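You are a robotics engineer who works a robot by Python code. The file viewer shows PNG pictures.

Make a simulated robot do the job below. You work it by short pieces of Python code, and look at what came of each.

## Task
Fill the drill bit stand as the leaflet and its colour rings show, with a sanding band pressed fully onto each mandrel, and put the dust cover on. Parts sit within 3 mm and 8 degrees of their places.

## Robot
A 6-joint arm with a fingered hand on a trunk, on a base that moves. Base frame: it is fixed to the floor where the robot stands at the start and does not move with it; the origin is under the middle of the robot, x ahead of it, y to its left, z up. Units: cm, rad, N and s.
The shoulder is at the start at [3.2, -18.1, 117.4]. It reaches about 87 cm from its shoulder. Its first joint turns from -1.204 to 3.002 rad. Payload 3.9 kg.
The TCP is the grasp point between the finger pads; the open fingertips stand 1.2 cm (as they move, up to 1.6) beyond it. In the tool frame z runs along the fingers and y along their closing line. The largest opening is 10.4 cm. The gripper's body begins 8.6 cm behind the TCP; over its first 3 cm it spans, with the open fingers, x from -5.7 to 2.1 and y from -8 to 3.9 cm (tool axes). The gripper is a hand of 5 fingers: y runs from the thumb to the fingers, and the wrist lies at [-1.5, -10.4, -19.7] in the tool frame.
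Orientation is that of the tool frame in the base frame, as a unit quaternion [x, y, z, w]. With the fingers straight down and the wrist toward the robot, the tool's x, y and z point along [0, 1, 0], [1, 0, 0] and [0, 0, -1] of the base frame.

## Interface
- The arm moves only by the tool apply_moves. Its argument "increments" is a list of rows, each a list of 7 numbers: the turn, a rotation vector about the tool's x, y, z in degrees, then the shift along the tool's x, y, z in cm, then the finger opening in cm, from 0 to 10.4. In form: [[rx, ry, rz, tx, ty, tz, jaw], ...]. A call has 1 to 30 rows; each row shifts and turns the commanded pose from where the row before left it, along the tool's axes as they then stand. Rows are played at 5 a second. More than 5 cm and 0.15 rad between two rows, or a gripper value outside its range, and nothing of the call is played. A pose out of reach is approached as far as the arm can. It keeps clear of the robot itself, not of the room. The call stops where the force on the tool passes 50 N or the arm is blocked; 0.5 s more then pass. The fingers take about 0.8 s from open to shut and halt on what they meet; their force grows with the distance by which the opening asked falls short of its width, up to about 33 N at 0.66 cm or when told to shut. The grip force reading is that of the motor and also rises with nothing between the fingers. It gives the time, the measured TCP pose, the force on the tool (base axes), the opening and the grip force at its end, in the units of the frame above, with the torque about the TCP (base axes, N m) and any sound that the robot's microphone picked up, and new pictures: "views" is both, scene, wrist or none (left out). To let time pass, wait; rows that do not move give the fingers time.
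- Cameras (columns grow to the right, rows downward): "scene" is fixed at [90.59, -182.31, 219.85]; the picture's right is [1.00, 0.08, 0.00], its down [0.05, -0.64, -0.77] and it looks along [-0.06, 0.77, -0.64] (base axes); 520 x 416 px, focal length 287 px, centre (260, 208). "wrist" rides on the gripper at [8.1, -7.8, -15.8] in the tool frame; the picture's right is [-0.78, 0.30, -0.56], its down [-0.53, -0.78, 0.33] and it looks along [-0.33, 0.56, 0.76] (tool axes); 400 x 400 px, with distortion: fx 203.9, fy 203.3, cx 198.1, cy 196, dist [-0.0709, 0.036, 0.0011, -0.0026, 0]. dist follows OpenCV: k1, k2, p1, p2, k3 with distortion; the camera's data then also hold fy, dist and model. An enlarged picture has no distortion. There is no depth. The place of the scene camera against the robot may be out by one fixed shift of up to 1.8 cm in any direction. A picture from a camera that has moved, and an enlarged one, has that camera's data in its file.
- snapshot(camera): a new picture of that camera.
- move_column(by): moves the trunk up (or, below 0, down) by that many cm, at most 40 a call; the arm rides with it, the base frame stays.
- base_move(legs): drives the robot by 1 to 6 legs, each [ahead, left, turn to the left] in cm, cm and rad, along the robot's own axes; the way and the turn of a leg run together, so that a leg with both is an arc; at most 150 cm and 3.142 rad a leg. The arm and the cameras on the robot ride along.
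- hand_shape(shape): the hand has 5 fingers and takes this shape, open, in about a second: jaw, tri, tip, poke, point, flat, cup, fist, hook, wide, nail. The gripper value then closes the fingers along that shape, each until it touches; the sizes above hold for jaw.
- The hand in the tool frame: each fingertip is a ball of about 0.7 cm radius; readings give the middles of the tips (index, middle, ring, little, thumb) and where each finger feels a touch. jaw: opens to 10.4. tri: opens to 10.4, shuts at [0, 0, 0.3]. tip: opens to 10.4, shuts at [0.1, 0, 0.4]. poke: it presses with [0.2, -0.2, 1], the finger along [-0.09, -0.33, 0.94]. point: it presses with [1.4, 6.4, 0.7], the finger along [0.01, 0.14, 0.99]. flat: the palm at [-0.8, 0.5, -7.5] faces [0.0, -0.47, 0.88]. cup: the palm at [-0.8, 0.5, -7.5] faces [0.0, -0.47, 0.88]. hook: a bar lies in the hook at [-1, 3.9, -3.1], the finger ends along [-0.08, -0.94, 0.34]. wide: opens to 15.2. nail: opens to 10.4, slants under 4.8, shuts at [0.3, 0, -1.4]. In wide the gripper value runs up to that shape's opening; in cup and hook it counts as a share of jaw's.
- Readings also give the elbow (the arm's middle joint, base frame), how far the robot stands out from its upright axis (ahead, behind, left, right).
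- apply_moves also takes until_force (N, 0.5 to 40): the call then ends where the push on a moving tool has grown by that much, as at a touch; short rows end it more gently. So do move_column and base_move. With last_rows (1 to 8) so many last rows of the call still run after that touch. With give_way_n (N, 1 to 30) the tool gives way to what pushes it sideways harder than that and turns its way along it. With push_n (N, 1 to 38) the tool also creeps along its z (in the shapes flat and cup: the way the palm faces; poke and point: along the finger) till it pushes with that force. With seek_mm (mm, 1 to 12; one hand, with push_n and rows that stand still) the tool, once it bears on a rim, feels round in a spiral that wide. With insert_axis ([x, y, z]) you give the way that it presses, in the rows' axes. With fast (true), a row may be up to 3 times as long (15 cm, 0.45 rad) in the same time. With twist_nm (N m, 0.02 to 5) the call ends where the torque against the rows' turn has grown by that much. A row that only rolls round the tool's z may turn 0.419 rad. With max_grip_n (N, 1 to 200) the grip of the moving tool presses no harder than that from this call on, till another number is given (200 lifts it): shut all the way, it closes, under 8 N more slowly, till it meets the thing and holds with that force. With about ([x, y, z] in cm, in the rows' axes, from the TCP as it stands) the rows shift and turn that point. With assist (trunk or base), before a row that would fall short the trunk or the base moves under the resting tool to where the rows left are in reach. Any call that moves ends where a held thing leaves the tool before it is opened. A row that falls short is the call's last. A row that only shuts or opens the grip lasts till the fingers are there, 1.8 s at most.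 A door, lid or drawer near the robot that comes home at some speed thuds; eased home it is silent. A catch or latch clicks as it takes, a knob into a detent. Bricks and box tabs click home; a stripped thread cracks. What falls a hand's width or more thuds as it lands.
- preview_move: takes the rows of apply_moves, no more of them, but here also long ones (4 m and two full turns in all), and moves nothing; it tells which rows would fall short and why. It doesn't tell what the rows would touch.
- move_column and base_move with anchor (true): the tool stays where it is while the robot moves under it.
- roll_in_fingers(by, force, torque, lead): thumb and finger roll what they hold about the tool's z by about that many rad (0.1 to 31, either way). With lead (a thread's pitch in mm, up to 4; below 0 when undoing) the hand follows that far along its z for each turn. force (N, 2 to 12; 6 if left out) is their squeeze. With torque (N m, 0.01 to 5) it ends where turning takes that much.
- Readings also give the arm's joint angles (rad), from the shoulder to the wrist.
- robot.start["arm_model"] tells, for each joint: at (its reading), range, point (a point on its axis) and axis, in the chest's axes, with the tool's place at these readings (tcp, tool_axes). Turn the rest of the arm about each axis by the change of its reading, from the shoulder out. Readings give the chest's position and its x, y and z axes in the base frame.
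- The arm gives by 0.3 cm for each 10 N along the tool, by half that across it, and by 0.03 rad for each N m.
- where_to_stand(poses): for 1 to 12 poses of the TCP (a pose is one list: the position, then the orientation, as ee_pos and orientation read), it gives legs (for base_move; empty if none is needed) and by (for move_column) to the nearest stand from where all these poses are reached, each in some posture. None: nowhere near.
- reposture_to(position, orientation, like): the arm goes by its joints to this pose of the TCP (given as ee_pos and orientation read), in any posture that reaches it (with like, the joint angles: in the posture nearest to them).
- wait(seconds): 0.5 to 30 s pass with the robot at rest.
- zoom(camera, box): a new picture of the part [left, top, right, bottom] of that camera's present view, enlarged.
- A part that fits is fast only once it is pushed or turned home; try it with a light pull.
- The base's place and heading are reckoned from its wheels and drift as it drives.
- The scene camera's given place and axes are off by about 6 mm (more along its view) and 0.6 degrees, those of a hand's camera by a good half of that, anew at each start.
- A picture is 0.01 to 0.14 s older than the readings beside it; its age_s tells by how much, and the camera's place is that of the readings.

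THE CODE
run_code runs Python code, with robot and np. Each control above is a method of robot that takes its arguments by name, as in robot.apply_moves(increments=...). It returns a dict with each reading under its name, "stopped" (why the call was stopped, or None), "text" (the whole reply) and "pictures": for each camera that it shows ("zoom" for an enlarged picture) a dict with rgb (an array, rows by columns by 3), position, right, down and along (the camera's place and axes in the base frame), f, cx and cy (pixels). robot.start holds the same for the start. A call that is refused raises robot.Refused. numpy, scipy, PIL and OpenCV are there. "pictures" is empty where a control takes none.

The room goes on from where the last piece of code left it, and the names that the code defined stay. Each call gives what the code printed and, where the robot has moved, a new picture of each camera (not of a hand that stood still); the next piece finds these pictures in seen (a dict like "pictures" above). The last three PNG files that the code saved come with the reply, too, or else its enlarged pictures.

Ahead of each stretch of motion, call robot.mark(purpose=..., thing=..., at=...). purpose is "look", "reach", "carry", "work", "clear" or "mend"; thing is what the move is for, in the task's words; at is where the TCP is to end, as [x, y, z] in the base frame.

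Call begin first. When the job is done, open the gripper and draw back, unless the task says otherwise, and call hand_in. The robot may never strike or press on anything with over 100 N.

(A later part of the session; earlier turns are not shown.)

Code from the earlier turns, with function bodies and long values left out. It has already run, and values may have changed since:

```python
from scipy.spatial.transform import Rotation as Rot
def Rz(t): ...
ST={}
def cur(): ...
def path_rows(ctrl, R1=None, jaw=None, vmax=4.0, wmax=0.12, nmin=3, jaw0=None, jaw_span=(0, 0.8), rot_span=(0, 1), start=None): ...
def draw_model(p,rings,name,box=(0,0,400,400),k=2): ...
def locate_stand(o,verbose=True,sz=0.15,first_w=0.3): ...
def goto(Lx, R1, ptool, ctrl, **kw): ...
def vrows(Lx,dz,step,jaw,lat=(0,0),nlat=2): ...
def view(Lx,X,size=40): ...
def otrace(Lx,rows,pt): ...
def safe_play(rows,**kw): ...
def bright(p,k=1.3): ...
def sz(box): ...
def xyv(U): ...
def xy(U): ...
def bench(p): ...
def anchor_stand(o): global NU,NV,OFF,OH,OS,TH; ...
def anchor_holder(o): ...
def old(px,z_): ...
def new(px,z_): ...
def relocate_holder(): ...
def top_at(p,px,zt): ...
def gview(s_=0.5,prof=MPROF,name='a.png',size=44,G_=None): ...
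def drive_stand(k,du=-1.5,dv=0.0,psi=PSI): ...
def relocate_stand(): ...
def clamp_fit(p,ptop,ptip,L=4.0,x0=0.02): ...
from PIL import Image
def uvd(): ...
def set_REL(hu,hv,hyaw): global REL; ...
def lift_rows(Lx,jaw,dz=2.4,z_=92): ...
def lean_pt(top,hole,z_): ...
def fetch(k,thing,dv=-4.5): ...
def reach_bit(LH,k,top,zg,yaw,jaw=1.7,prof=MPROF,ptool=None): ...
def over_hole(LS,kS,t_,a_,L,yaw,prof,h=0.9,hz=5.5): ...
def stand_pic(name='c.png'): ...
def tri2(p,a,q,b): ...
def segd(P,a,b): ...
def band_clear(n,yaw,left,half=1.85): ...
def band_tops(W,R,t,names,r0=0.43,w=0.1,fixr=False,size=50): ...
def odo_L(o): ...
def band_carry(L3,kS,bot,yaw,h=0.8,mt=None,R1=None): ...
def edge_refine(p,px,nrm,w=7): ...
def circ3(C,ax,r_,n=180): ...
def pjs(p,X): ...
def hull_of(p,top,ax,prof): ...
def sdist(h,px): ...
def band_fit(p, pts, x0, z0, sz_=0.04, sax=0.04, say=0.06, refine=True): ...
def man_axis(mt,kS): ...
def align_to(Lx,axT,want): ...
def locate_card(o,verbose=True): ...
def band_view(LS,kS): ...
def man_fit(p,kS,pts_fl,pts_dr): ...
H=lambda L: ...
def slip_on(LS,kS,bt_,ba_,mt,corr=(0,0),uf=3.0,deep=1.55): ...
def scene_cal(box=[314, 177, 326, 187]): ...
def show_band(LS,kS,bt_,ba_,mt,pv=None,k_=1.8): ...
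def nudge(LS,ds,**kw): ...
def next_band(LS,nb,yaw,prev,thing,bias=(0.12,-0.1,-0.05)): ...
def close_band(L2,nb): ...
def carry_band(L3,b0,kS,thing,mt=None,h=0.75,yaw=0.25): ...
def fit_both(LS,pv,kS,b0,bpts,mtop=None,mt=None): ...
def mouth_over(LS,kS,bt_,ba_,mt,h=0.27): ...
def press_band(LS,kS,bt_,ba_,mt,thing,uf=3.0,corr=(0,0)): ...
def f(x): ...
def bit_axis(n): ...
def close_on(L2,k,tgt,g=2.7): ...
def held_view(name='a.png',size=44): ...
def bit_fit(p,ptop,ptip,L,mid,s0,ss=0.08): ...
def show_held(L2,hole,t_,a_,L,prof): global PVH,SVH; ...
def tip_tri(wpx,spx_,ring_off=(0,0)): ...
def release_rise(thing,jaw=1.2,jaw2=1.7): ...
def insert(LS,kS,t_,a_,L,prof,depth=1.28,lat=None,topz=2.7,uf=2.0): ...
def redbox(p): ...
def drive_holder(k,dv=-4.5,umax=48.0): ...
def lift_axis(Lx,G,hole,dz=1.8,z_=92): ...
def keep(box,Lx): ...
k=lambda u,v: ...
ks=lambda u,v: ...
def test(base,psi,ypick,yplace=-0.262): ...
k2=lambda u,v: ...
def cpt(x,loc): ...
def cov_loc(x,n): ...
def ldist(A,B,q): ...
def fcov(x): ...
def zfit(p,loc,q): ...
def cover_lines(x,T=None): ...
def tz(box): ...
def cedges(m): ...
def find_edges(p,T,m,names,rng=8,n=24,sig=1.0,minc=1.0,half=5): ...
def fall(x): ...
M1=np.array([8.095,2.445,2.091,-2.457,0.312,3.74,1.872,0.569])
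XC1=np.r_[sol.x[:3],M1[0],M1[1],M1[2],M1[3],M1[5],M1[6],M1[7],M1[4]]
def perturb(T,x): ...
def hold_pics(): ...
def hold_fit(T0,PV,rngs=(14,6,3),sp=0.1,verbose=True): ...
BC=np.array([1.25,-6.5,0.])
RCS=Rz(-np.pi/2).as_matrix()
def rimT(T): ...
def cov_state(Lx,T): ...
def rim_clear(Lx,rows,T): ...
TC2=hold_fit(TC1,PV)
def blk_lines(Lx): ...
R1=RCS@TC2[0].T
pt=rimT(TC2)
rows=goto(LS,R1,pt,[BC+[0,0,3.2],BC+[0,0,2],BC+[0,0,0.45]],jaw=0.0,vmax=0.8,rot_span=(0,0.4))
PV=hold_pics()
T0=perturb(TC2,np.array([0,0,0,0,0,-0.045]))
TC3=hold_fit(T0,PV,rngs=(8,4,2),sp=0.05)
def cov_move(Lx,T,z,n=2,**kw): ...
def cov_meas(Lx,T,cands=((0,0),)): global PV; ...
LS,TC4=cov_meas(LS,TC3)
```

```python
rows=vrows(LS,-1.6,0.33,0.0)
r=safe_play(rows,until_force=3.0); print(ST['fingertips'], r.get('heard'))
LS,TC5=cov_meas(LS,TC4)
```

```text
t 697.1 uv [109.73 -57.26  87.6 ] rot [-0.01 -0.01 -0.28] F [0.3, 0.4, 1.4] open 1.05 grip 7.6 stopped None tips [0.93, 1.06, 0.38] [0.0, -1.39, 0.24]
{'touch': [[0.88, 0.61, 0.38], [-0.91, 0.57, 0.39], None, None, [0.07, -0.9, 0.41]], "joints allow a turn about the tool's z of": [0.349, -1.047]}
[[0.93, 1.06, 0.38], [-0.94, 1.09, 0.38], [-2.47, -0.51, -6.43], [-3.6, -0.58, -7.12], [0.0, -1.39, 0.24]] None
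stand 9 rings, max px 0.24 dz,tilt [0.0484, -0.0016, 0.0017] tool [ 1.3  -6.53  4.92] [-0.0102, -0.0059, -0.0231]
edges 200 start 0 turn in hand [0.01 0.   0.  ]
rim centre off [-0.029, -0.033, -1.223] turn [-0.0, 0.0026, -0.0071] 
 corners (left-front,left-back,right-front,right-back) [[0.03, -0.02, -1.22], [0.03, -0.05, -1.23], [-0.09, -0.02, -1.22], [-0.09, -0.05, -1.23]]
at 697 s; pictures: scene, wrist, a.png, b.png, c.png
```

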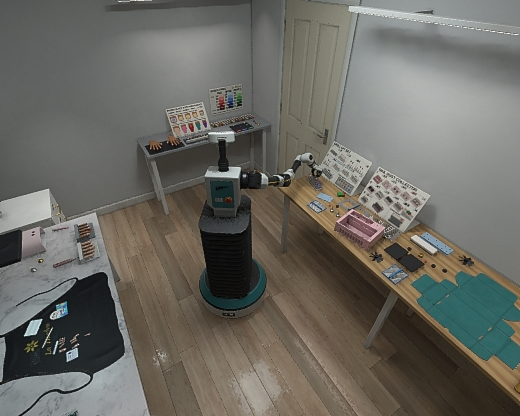

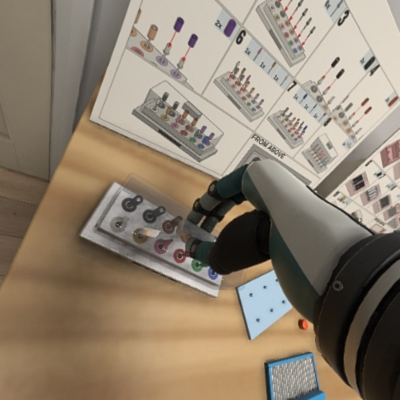

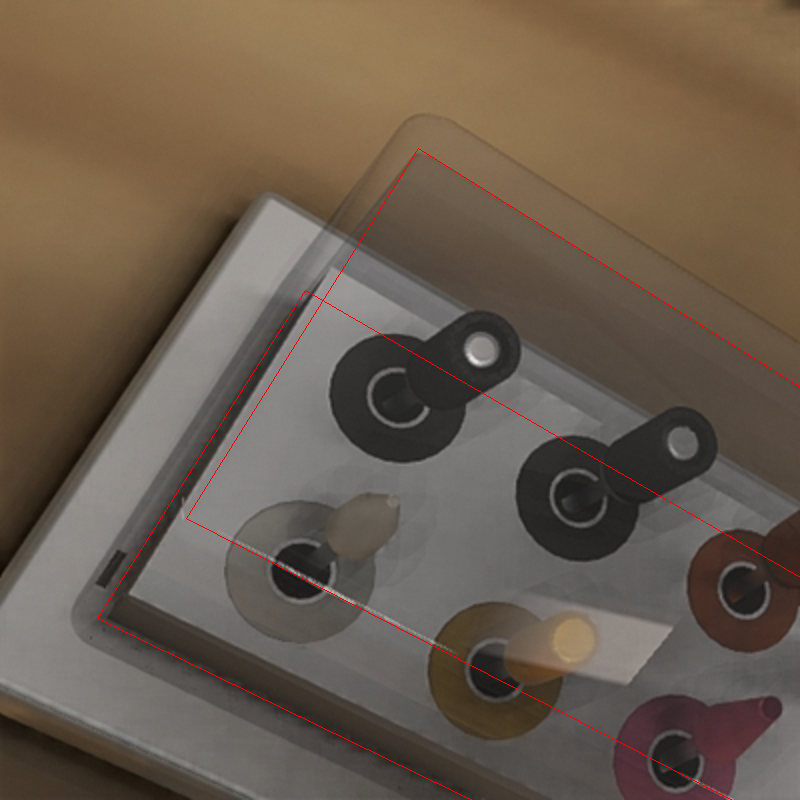

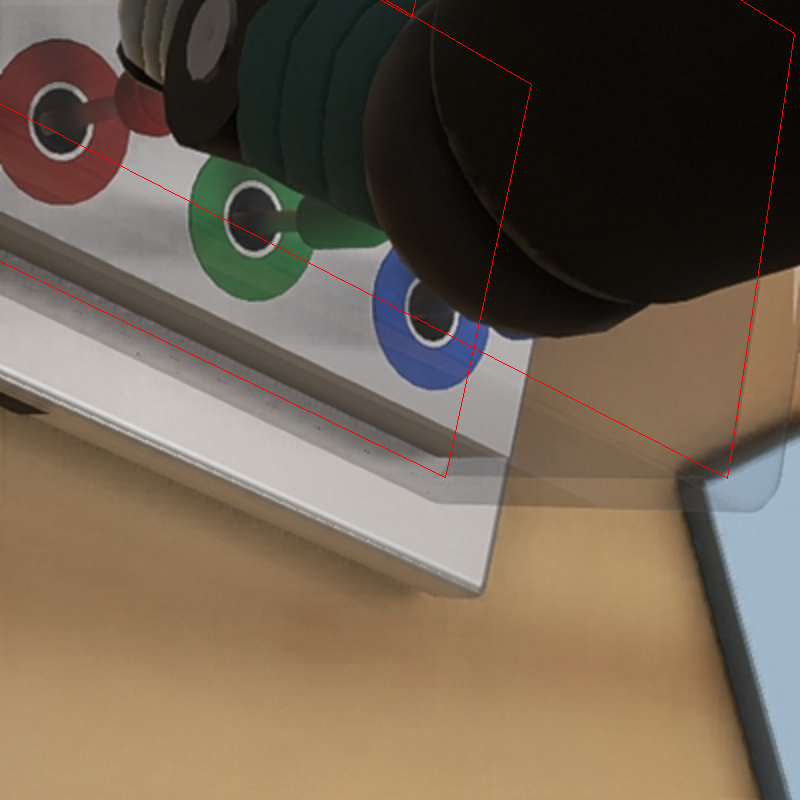

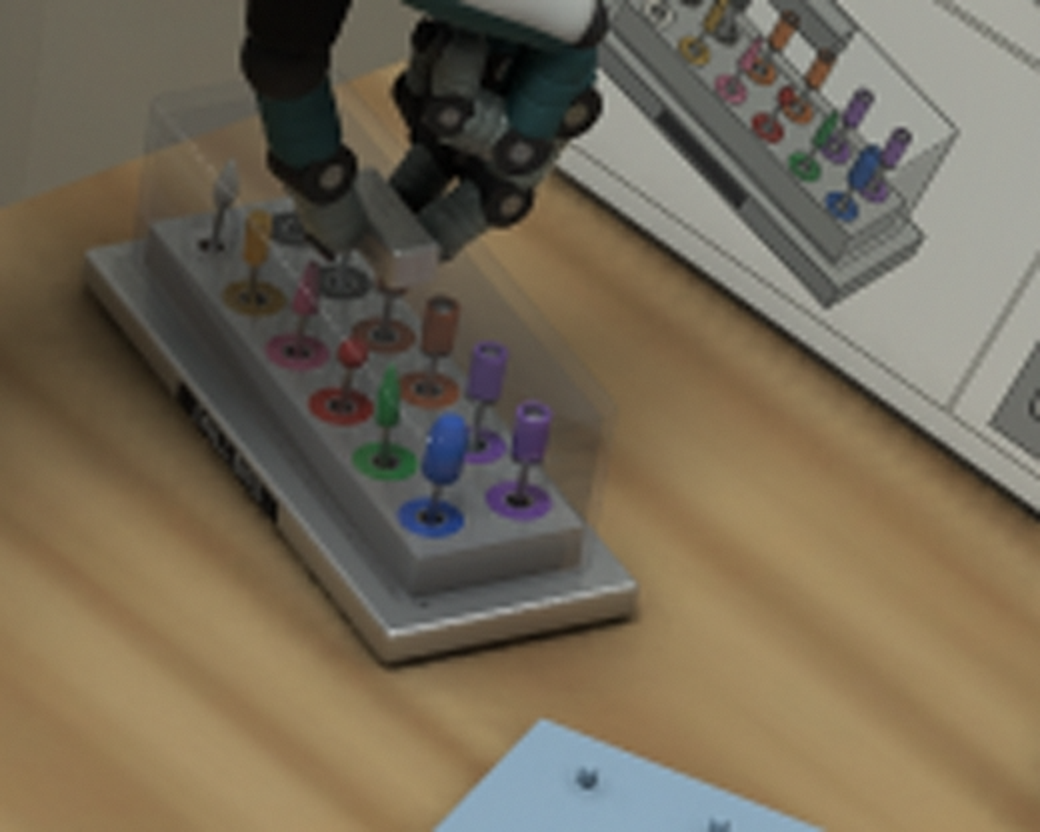

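```python
robot.mark(purpose='work',thing='dust cover',at=[float(x) for x in cur()[0]-[0,0,0.2]])
r=safe_play(vrows(LS,-0.9,0.18,0.0),until_force=11.0); print(ST['fingertips'], r.get('heard'))
LS,TC6=cov_meas(LS,TC5)
```

```text
t 698.7 uv [109.92 -57.23  87.55] rot [-0.01 -0.01 -0.28] F [1.1, -0.1, 1.5] open 1.16 grip 6.9 stopped stopped in row 5: the force on the tool changed by as much as was asked; the commanded pose now lies on the row's line, as far along as the tool got tips [0.93, 1.06, 0.38] [-0.02, -1.39, 0.18]
{'touch': [[0.98, 0.66, 0.39], [-0.93, 0.66, 0.39], None, None, [0.13, -0.99, 0.43]], "joints allow a turn about the tool's z of": [0.349, -1.047], 'stopped in row 5': "the force on the tool changed by as much as was asked; the commanded pose now lies on the row's line, as far along as the tool got"}
[[0.93, 1.06, 0.38], [-0.94, 1.09, 0.38], [-2.47, -0.51, -6.43], [-3.6, -0.58, -7.12], [-0.02, -1.39, 0.18]] None
stand 9 rings, max px 0.16 dz,tilt [0.0897, -0.0001, 0.0017] tool [ 1.39 -6.5   4.91] [-0.0072, -0.0085, -0.0235]
edges 187 start 0 turn in hand [ 0. -0.  0.]
rim centre off [0.031, -0.011, -1.201] turn [-0.0005, 0.0019, -0.0078] 
 corners (left-front,left-back,right-front,right-back) [[0.09, 0.01, -1.2], [0.09, -0.03, -1.21], [-0.03, 0.01, -1.19], [-0.03, -0.03, -1.2]]
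at 699 s; pictures: scene, wrist, a.png, b.png, c.png
```

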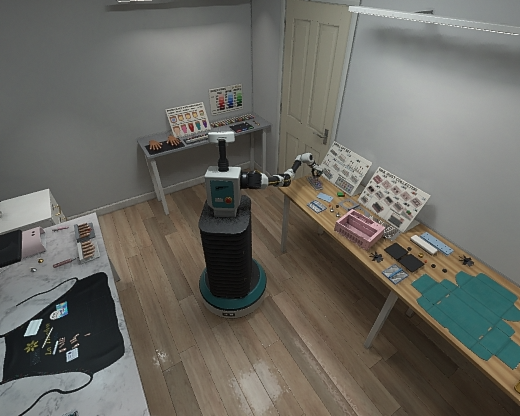

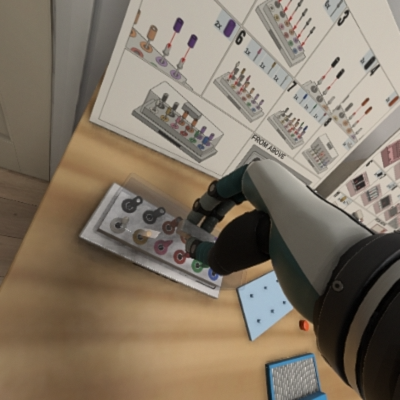

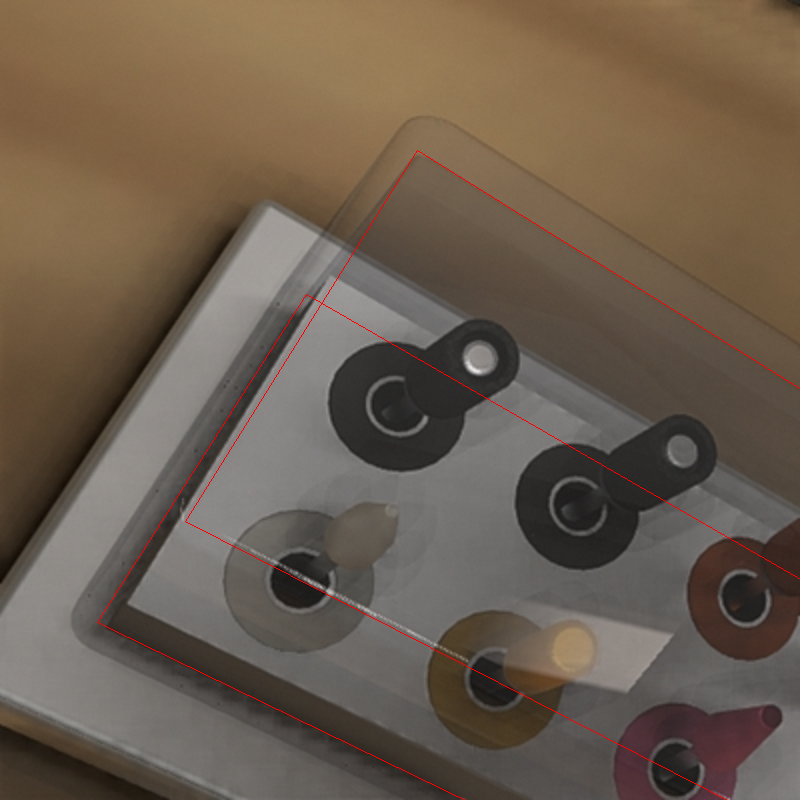

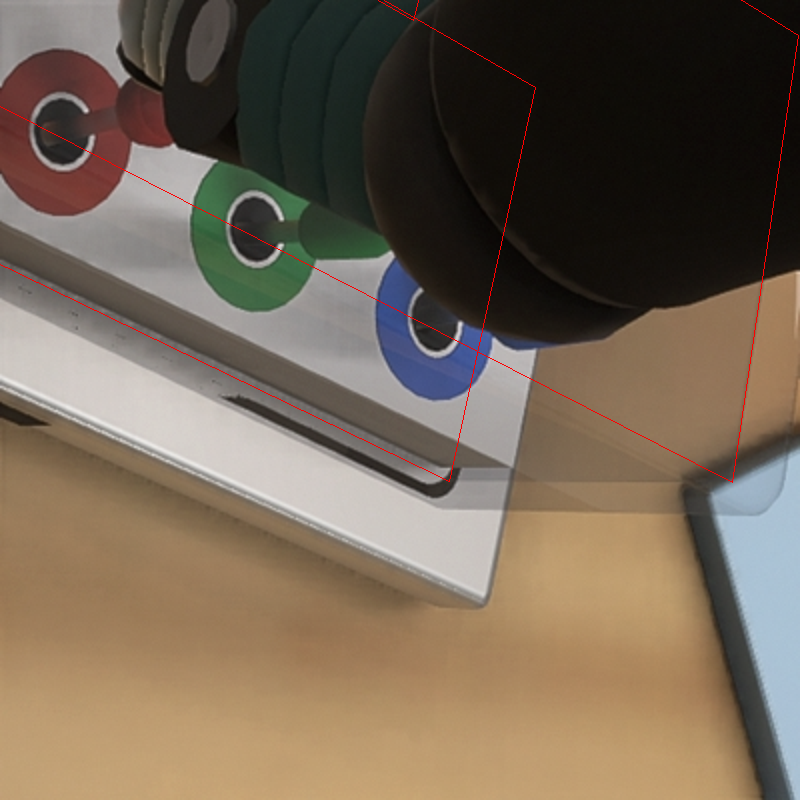

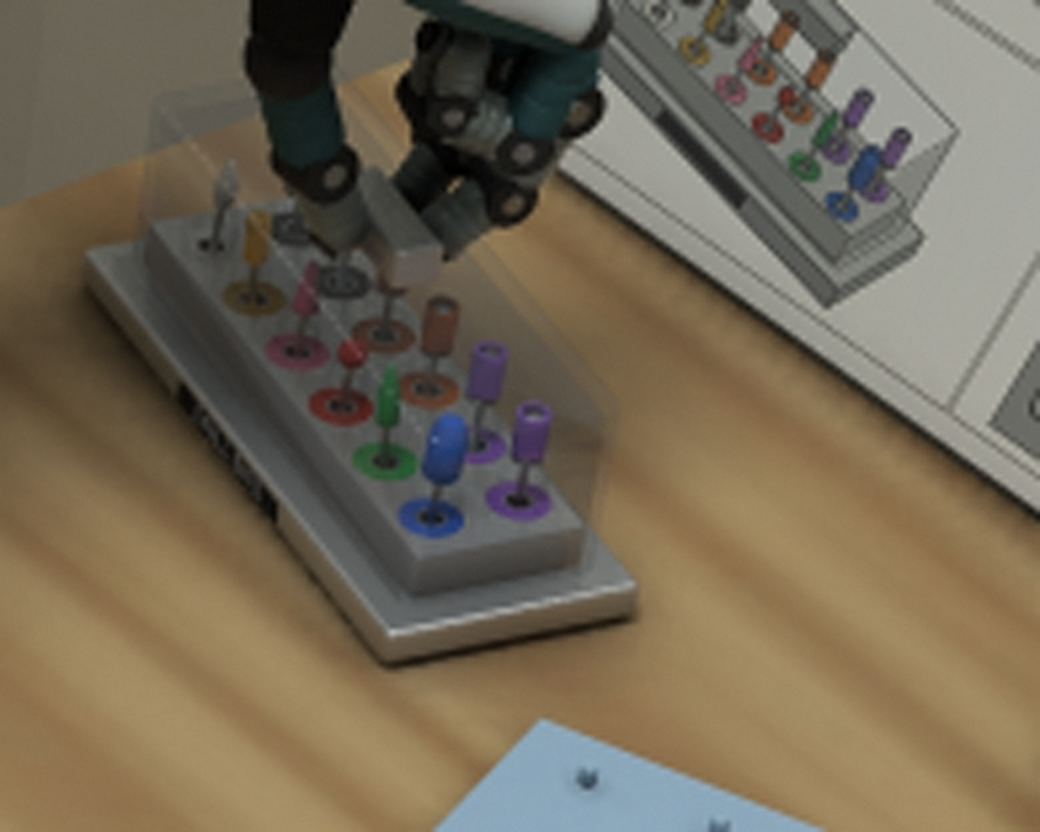

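```python
p,R=cur(); g=p+Rz(LS['o'][3]).apply([-11,-3,13])
robot.mark(purpose='clear',thing='dust cover',at=[float(x) for x in g])
jaw=2.6
rows=[[0,0,0,0,0,0,jaw]]+[[0,0,0,*map(float,R.inv().apply([0,0,dz])),jaw] for dz in (0.7,1.3)]; p1=p+[0,0,2.0]
rows+=path_rows([p1+[0,0,5],np.r_[0.5*(p1+g)[:2],g[2]],g],Rz(0.3)*R,jaw=7.0,jaw0=jaw,vmax=3.2,rot_span=(0.1,1),start=(p1,R),jaw_span=(0.1,0.9))
r=safe_play(rows); print(r.get('heard'))
LS=locate_stand(LS['o'])
Tf=(RCS,np.array([1.25,-6.5,-1.2-M1[3]]))
f1=view(LS,[1.25,-2.5,1.2],80); f2=view(LS,[1.25,-10.5,1.2],80)
draw_model(bright(f1,1.2),cover_lines(XC1,Tf)[1:],'a.png'); draw_model(bright(f2,1.2),cover_lines(XC1,Tf)[1:],'b.png'); stand_pic()
```

```text
t 702.1 uv [ 98.37 -57.22 100.61] rot [-0.01 -0.    0.01] F [0.2, 0.2, -0.1] open 7.17 grip 0.0 stopped None tips [0.89, 4.18, 0.41] [-0.01, -4.3, 0.31]
{"joints allow a turn about the tool's z of": [0.524, -1.92]}
None
stand 11 rings, max px 0.07 dz,tilt [0.0684, -0.0009, -0.0002] tool [-9.65 -9.5  17.94] [-0.0091, -0.0064, 0.2697]
at 702 s; pictures: scene, wrist, a.png, b.png, c.png
```

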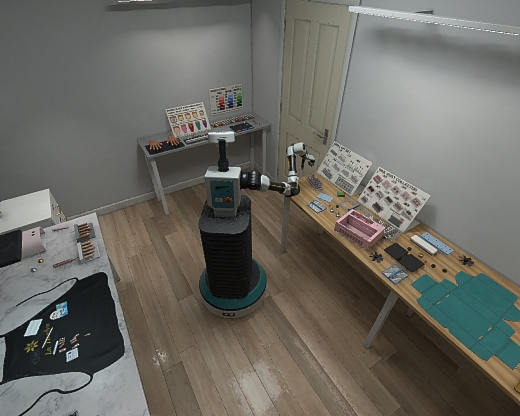

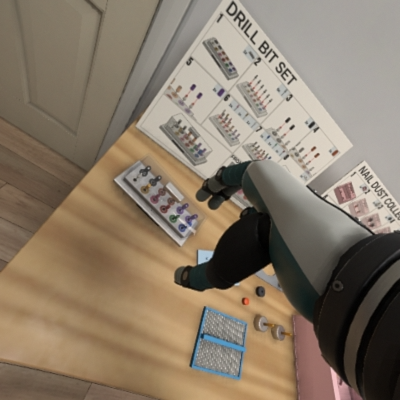

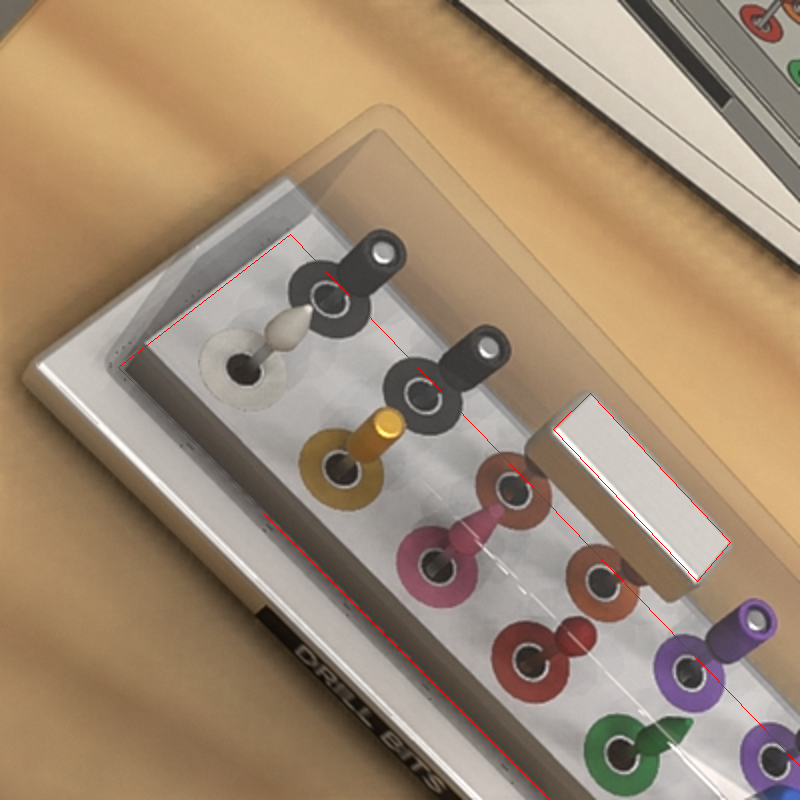

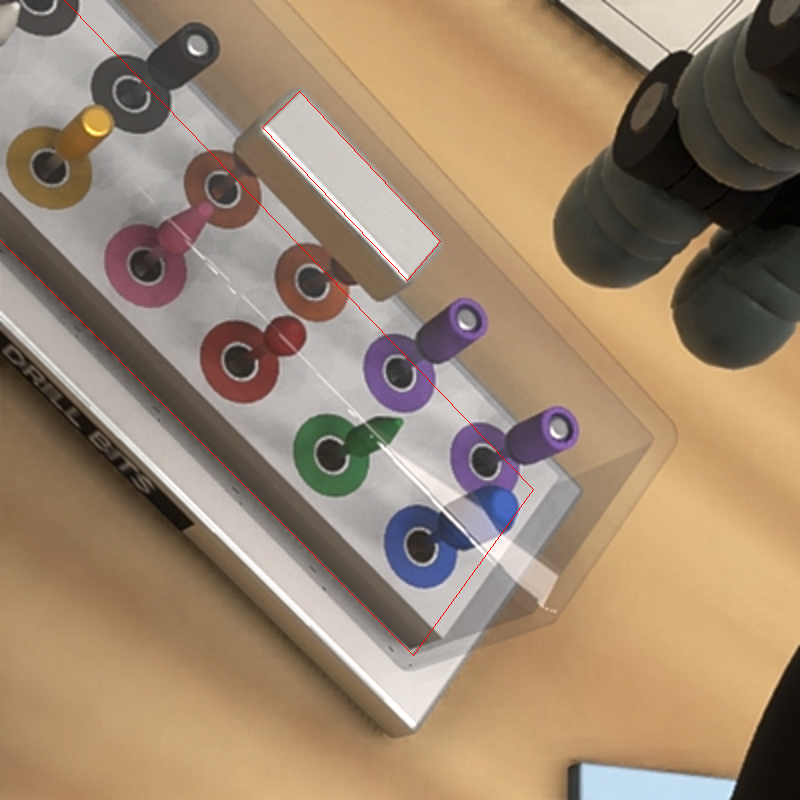

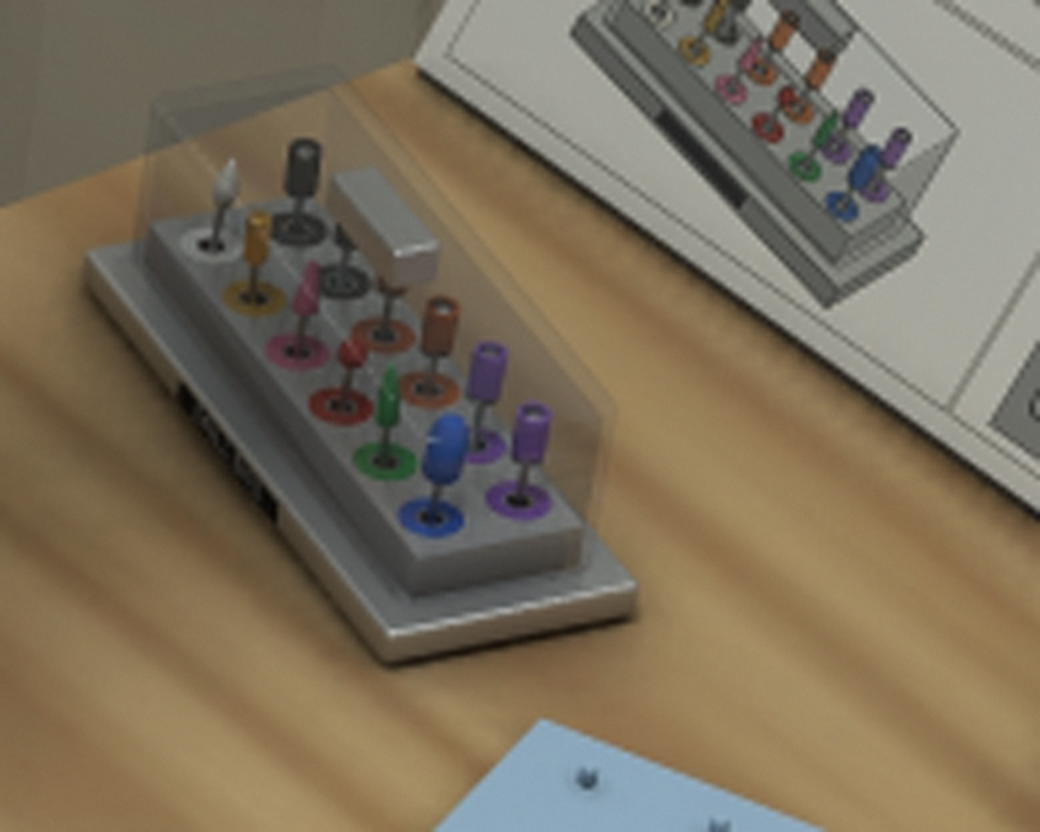

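```python
z=robot.zoom(camera='wrist',box=[135,0,355,220])['pictures']['zoom']; Image.fromarray(z['rgb']).resize((1100,1100),Image.BICUBIC).save('a.png')
s0_=robot.start['pictures']['scene']['rgb']; s1_=robot.snapshot(camera='scene')['pictures']['scene']['rgb']
bx=(275,130,520,360)
A_=Image.fromarray(s0_).crop(bx).resize((735,690),Image.BICUBIC); B_=Image.fromarray(s1_).crop(bx).resize((735,690),Image.BICUBIC)
im=Image.new('RGB',(1470,690)); im.paste(A_,(0,0)); im.paste(B_,(735,0)); im.save('b.png')
s=sz([300,170,440,282]); Image.fromarray(s['rgb']).resize((1300,1040),Image.BICUBIC).save('c.png')
```

```text
at 702 s; pictures: a.png, b.png, c.png
```

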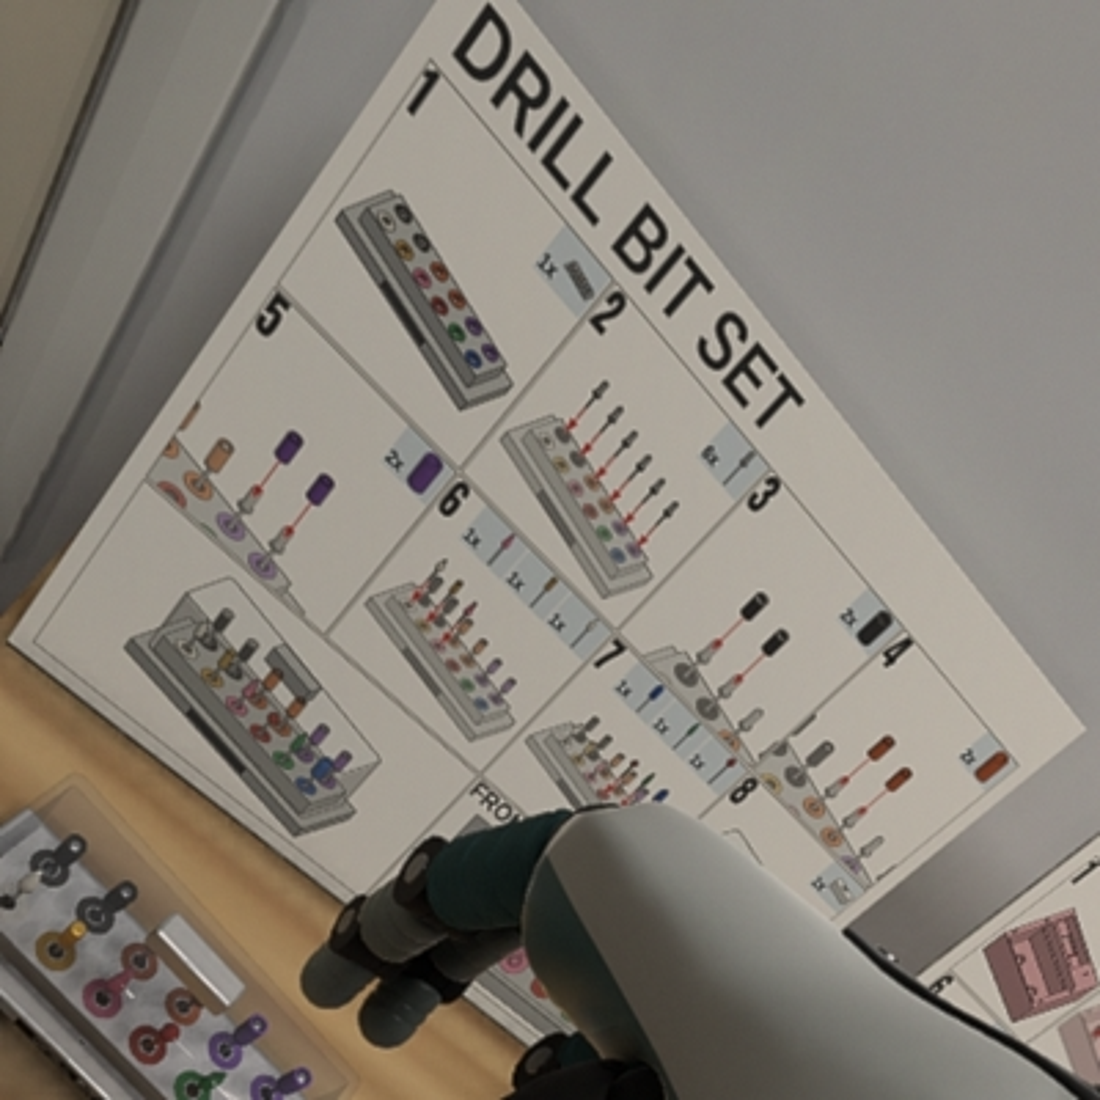

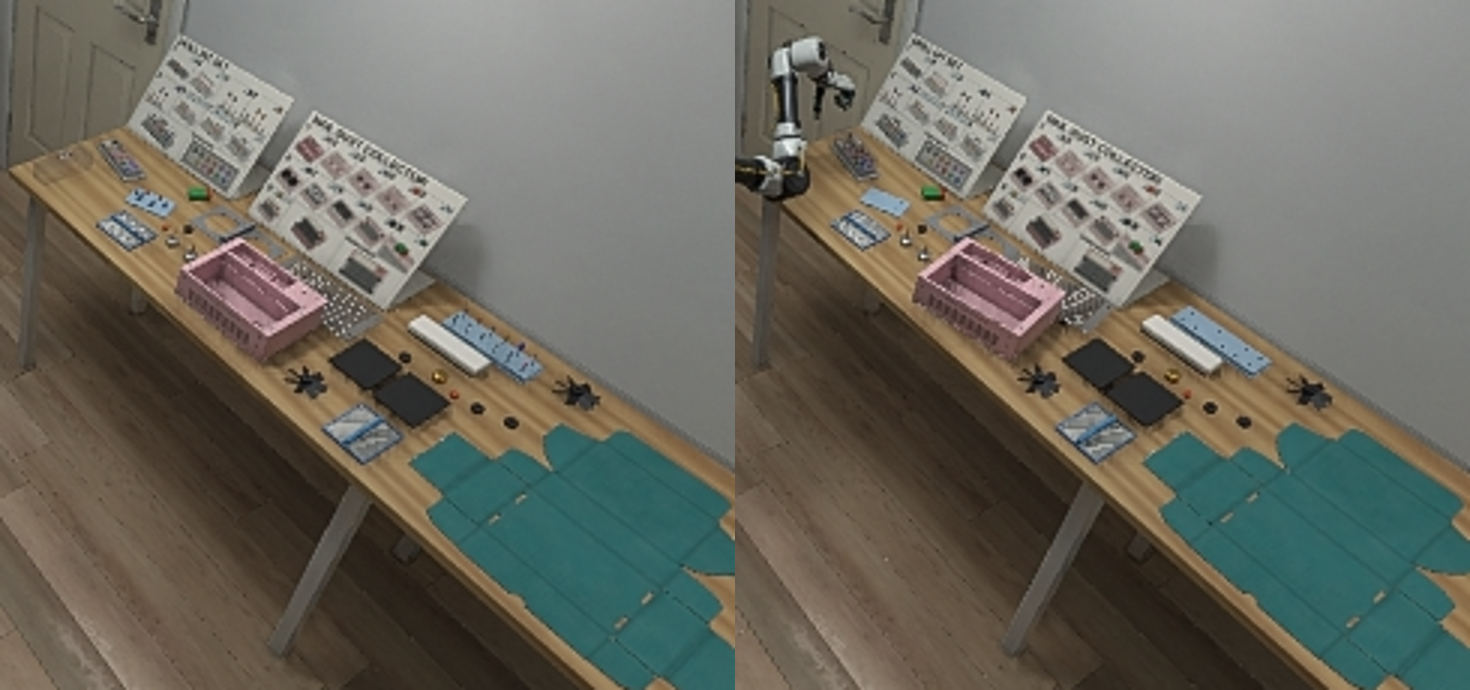

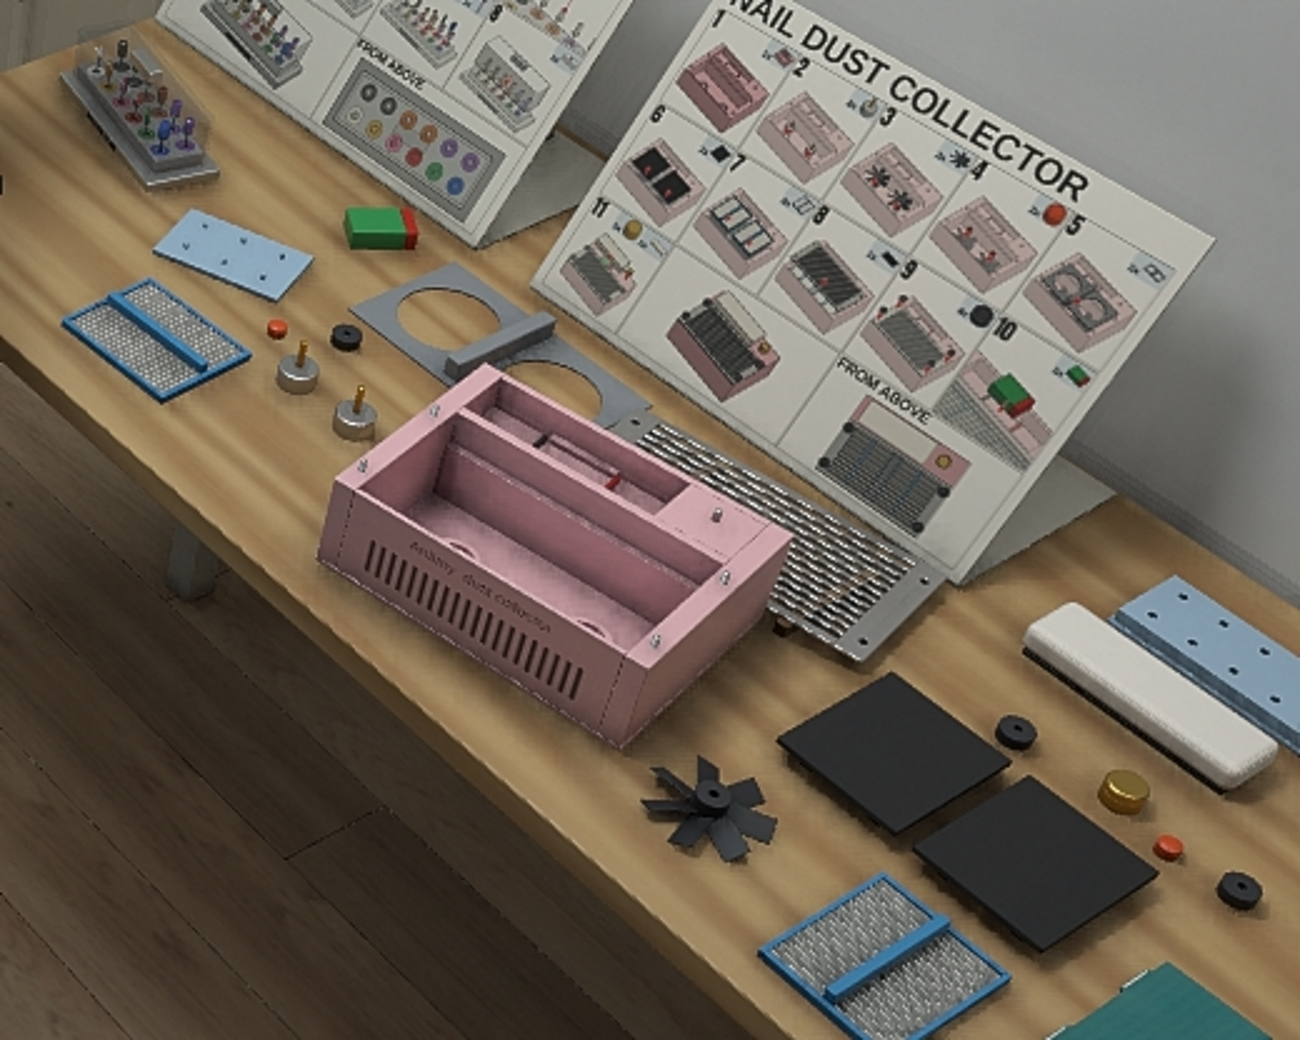

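Request:
hand_in()

```text
Handed in.
```

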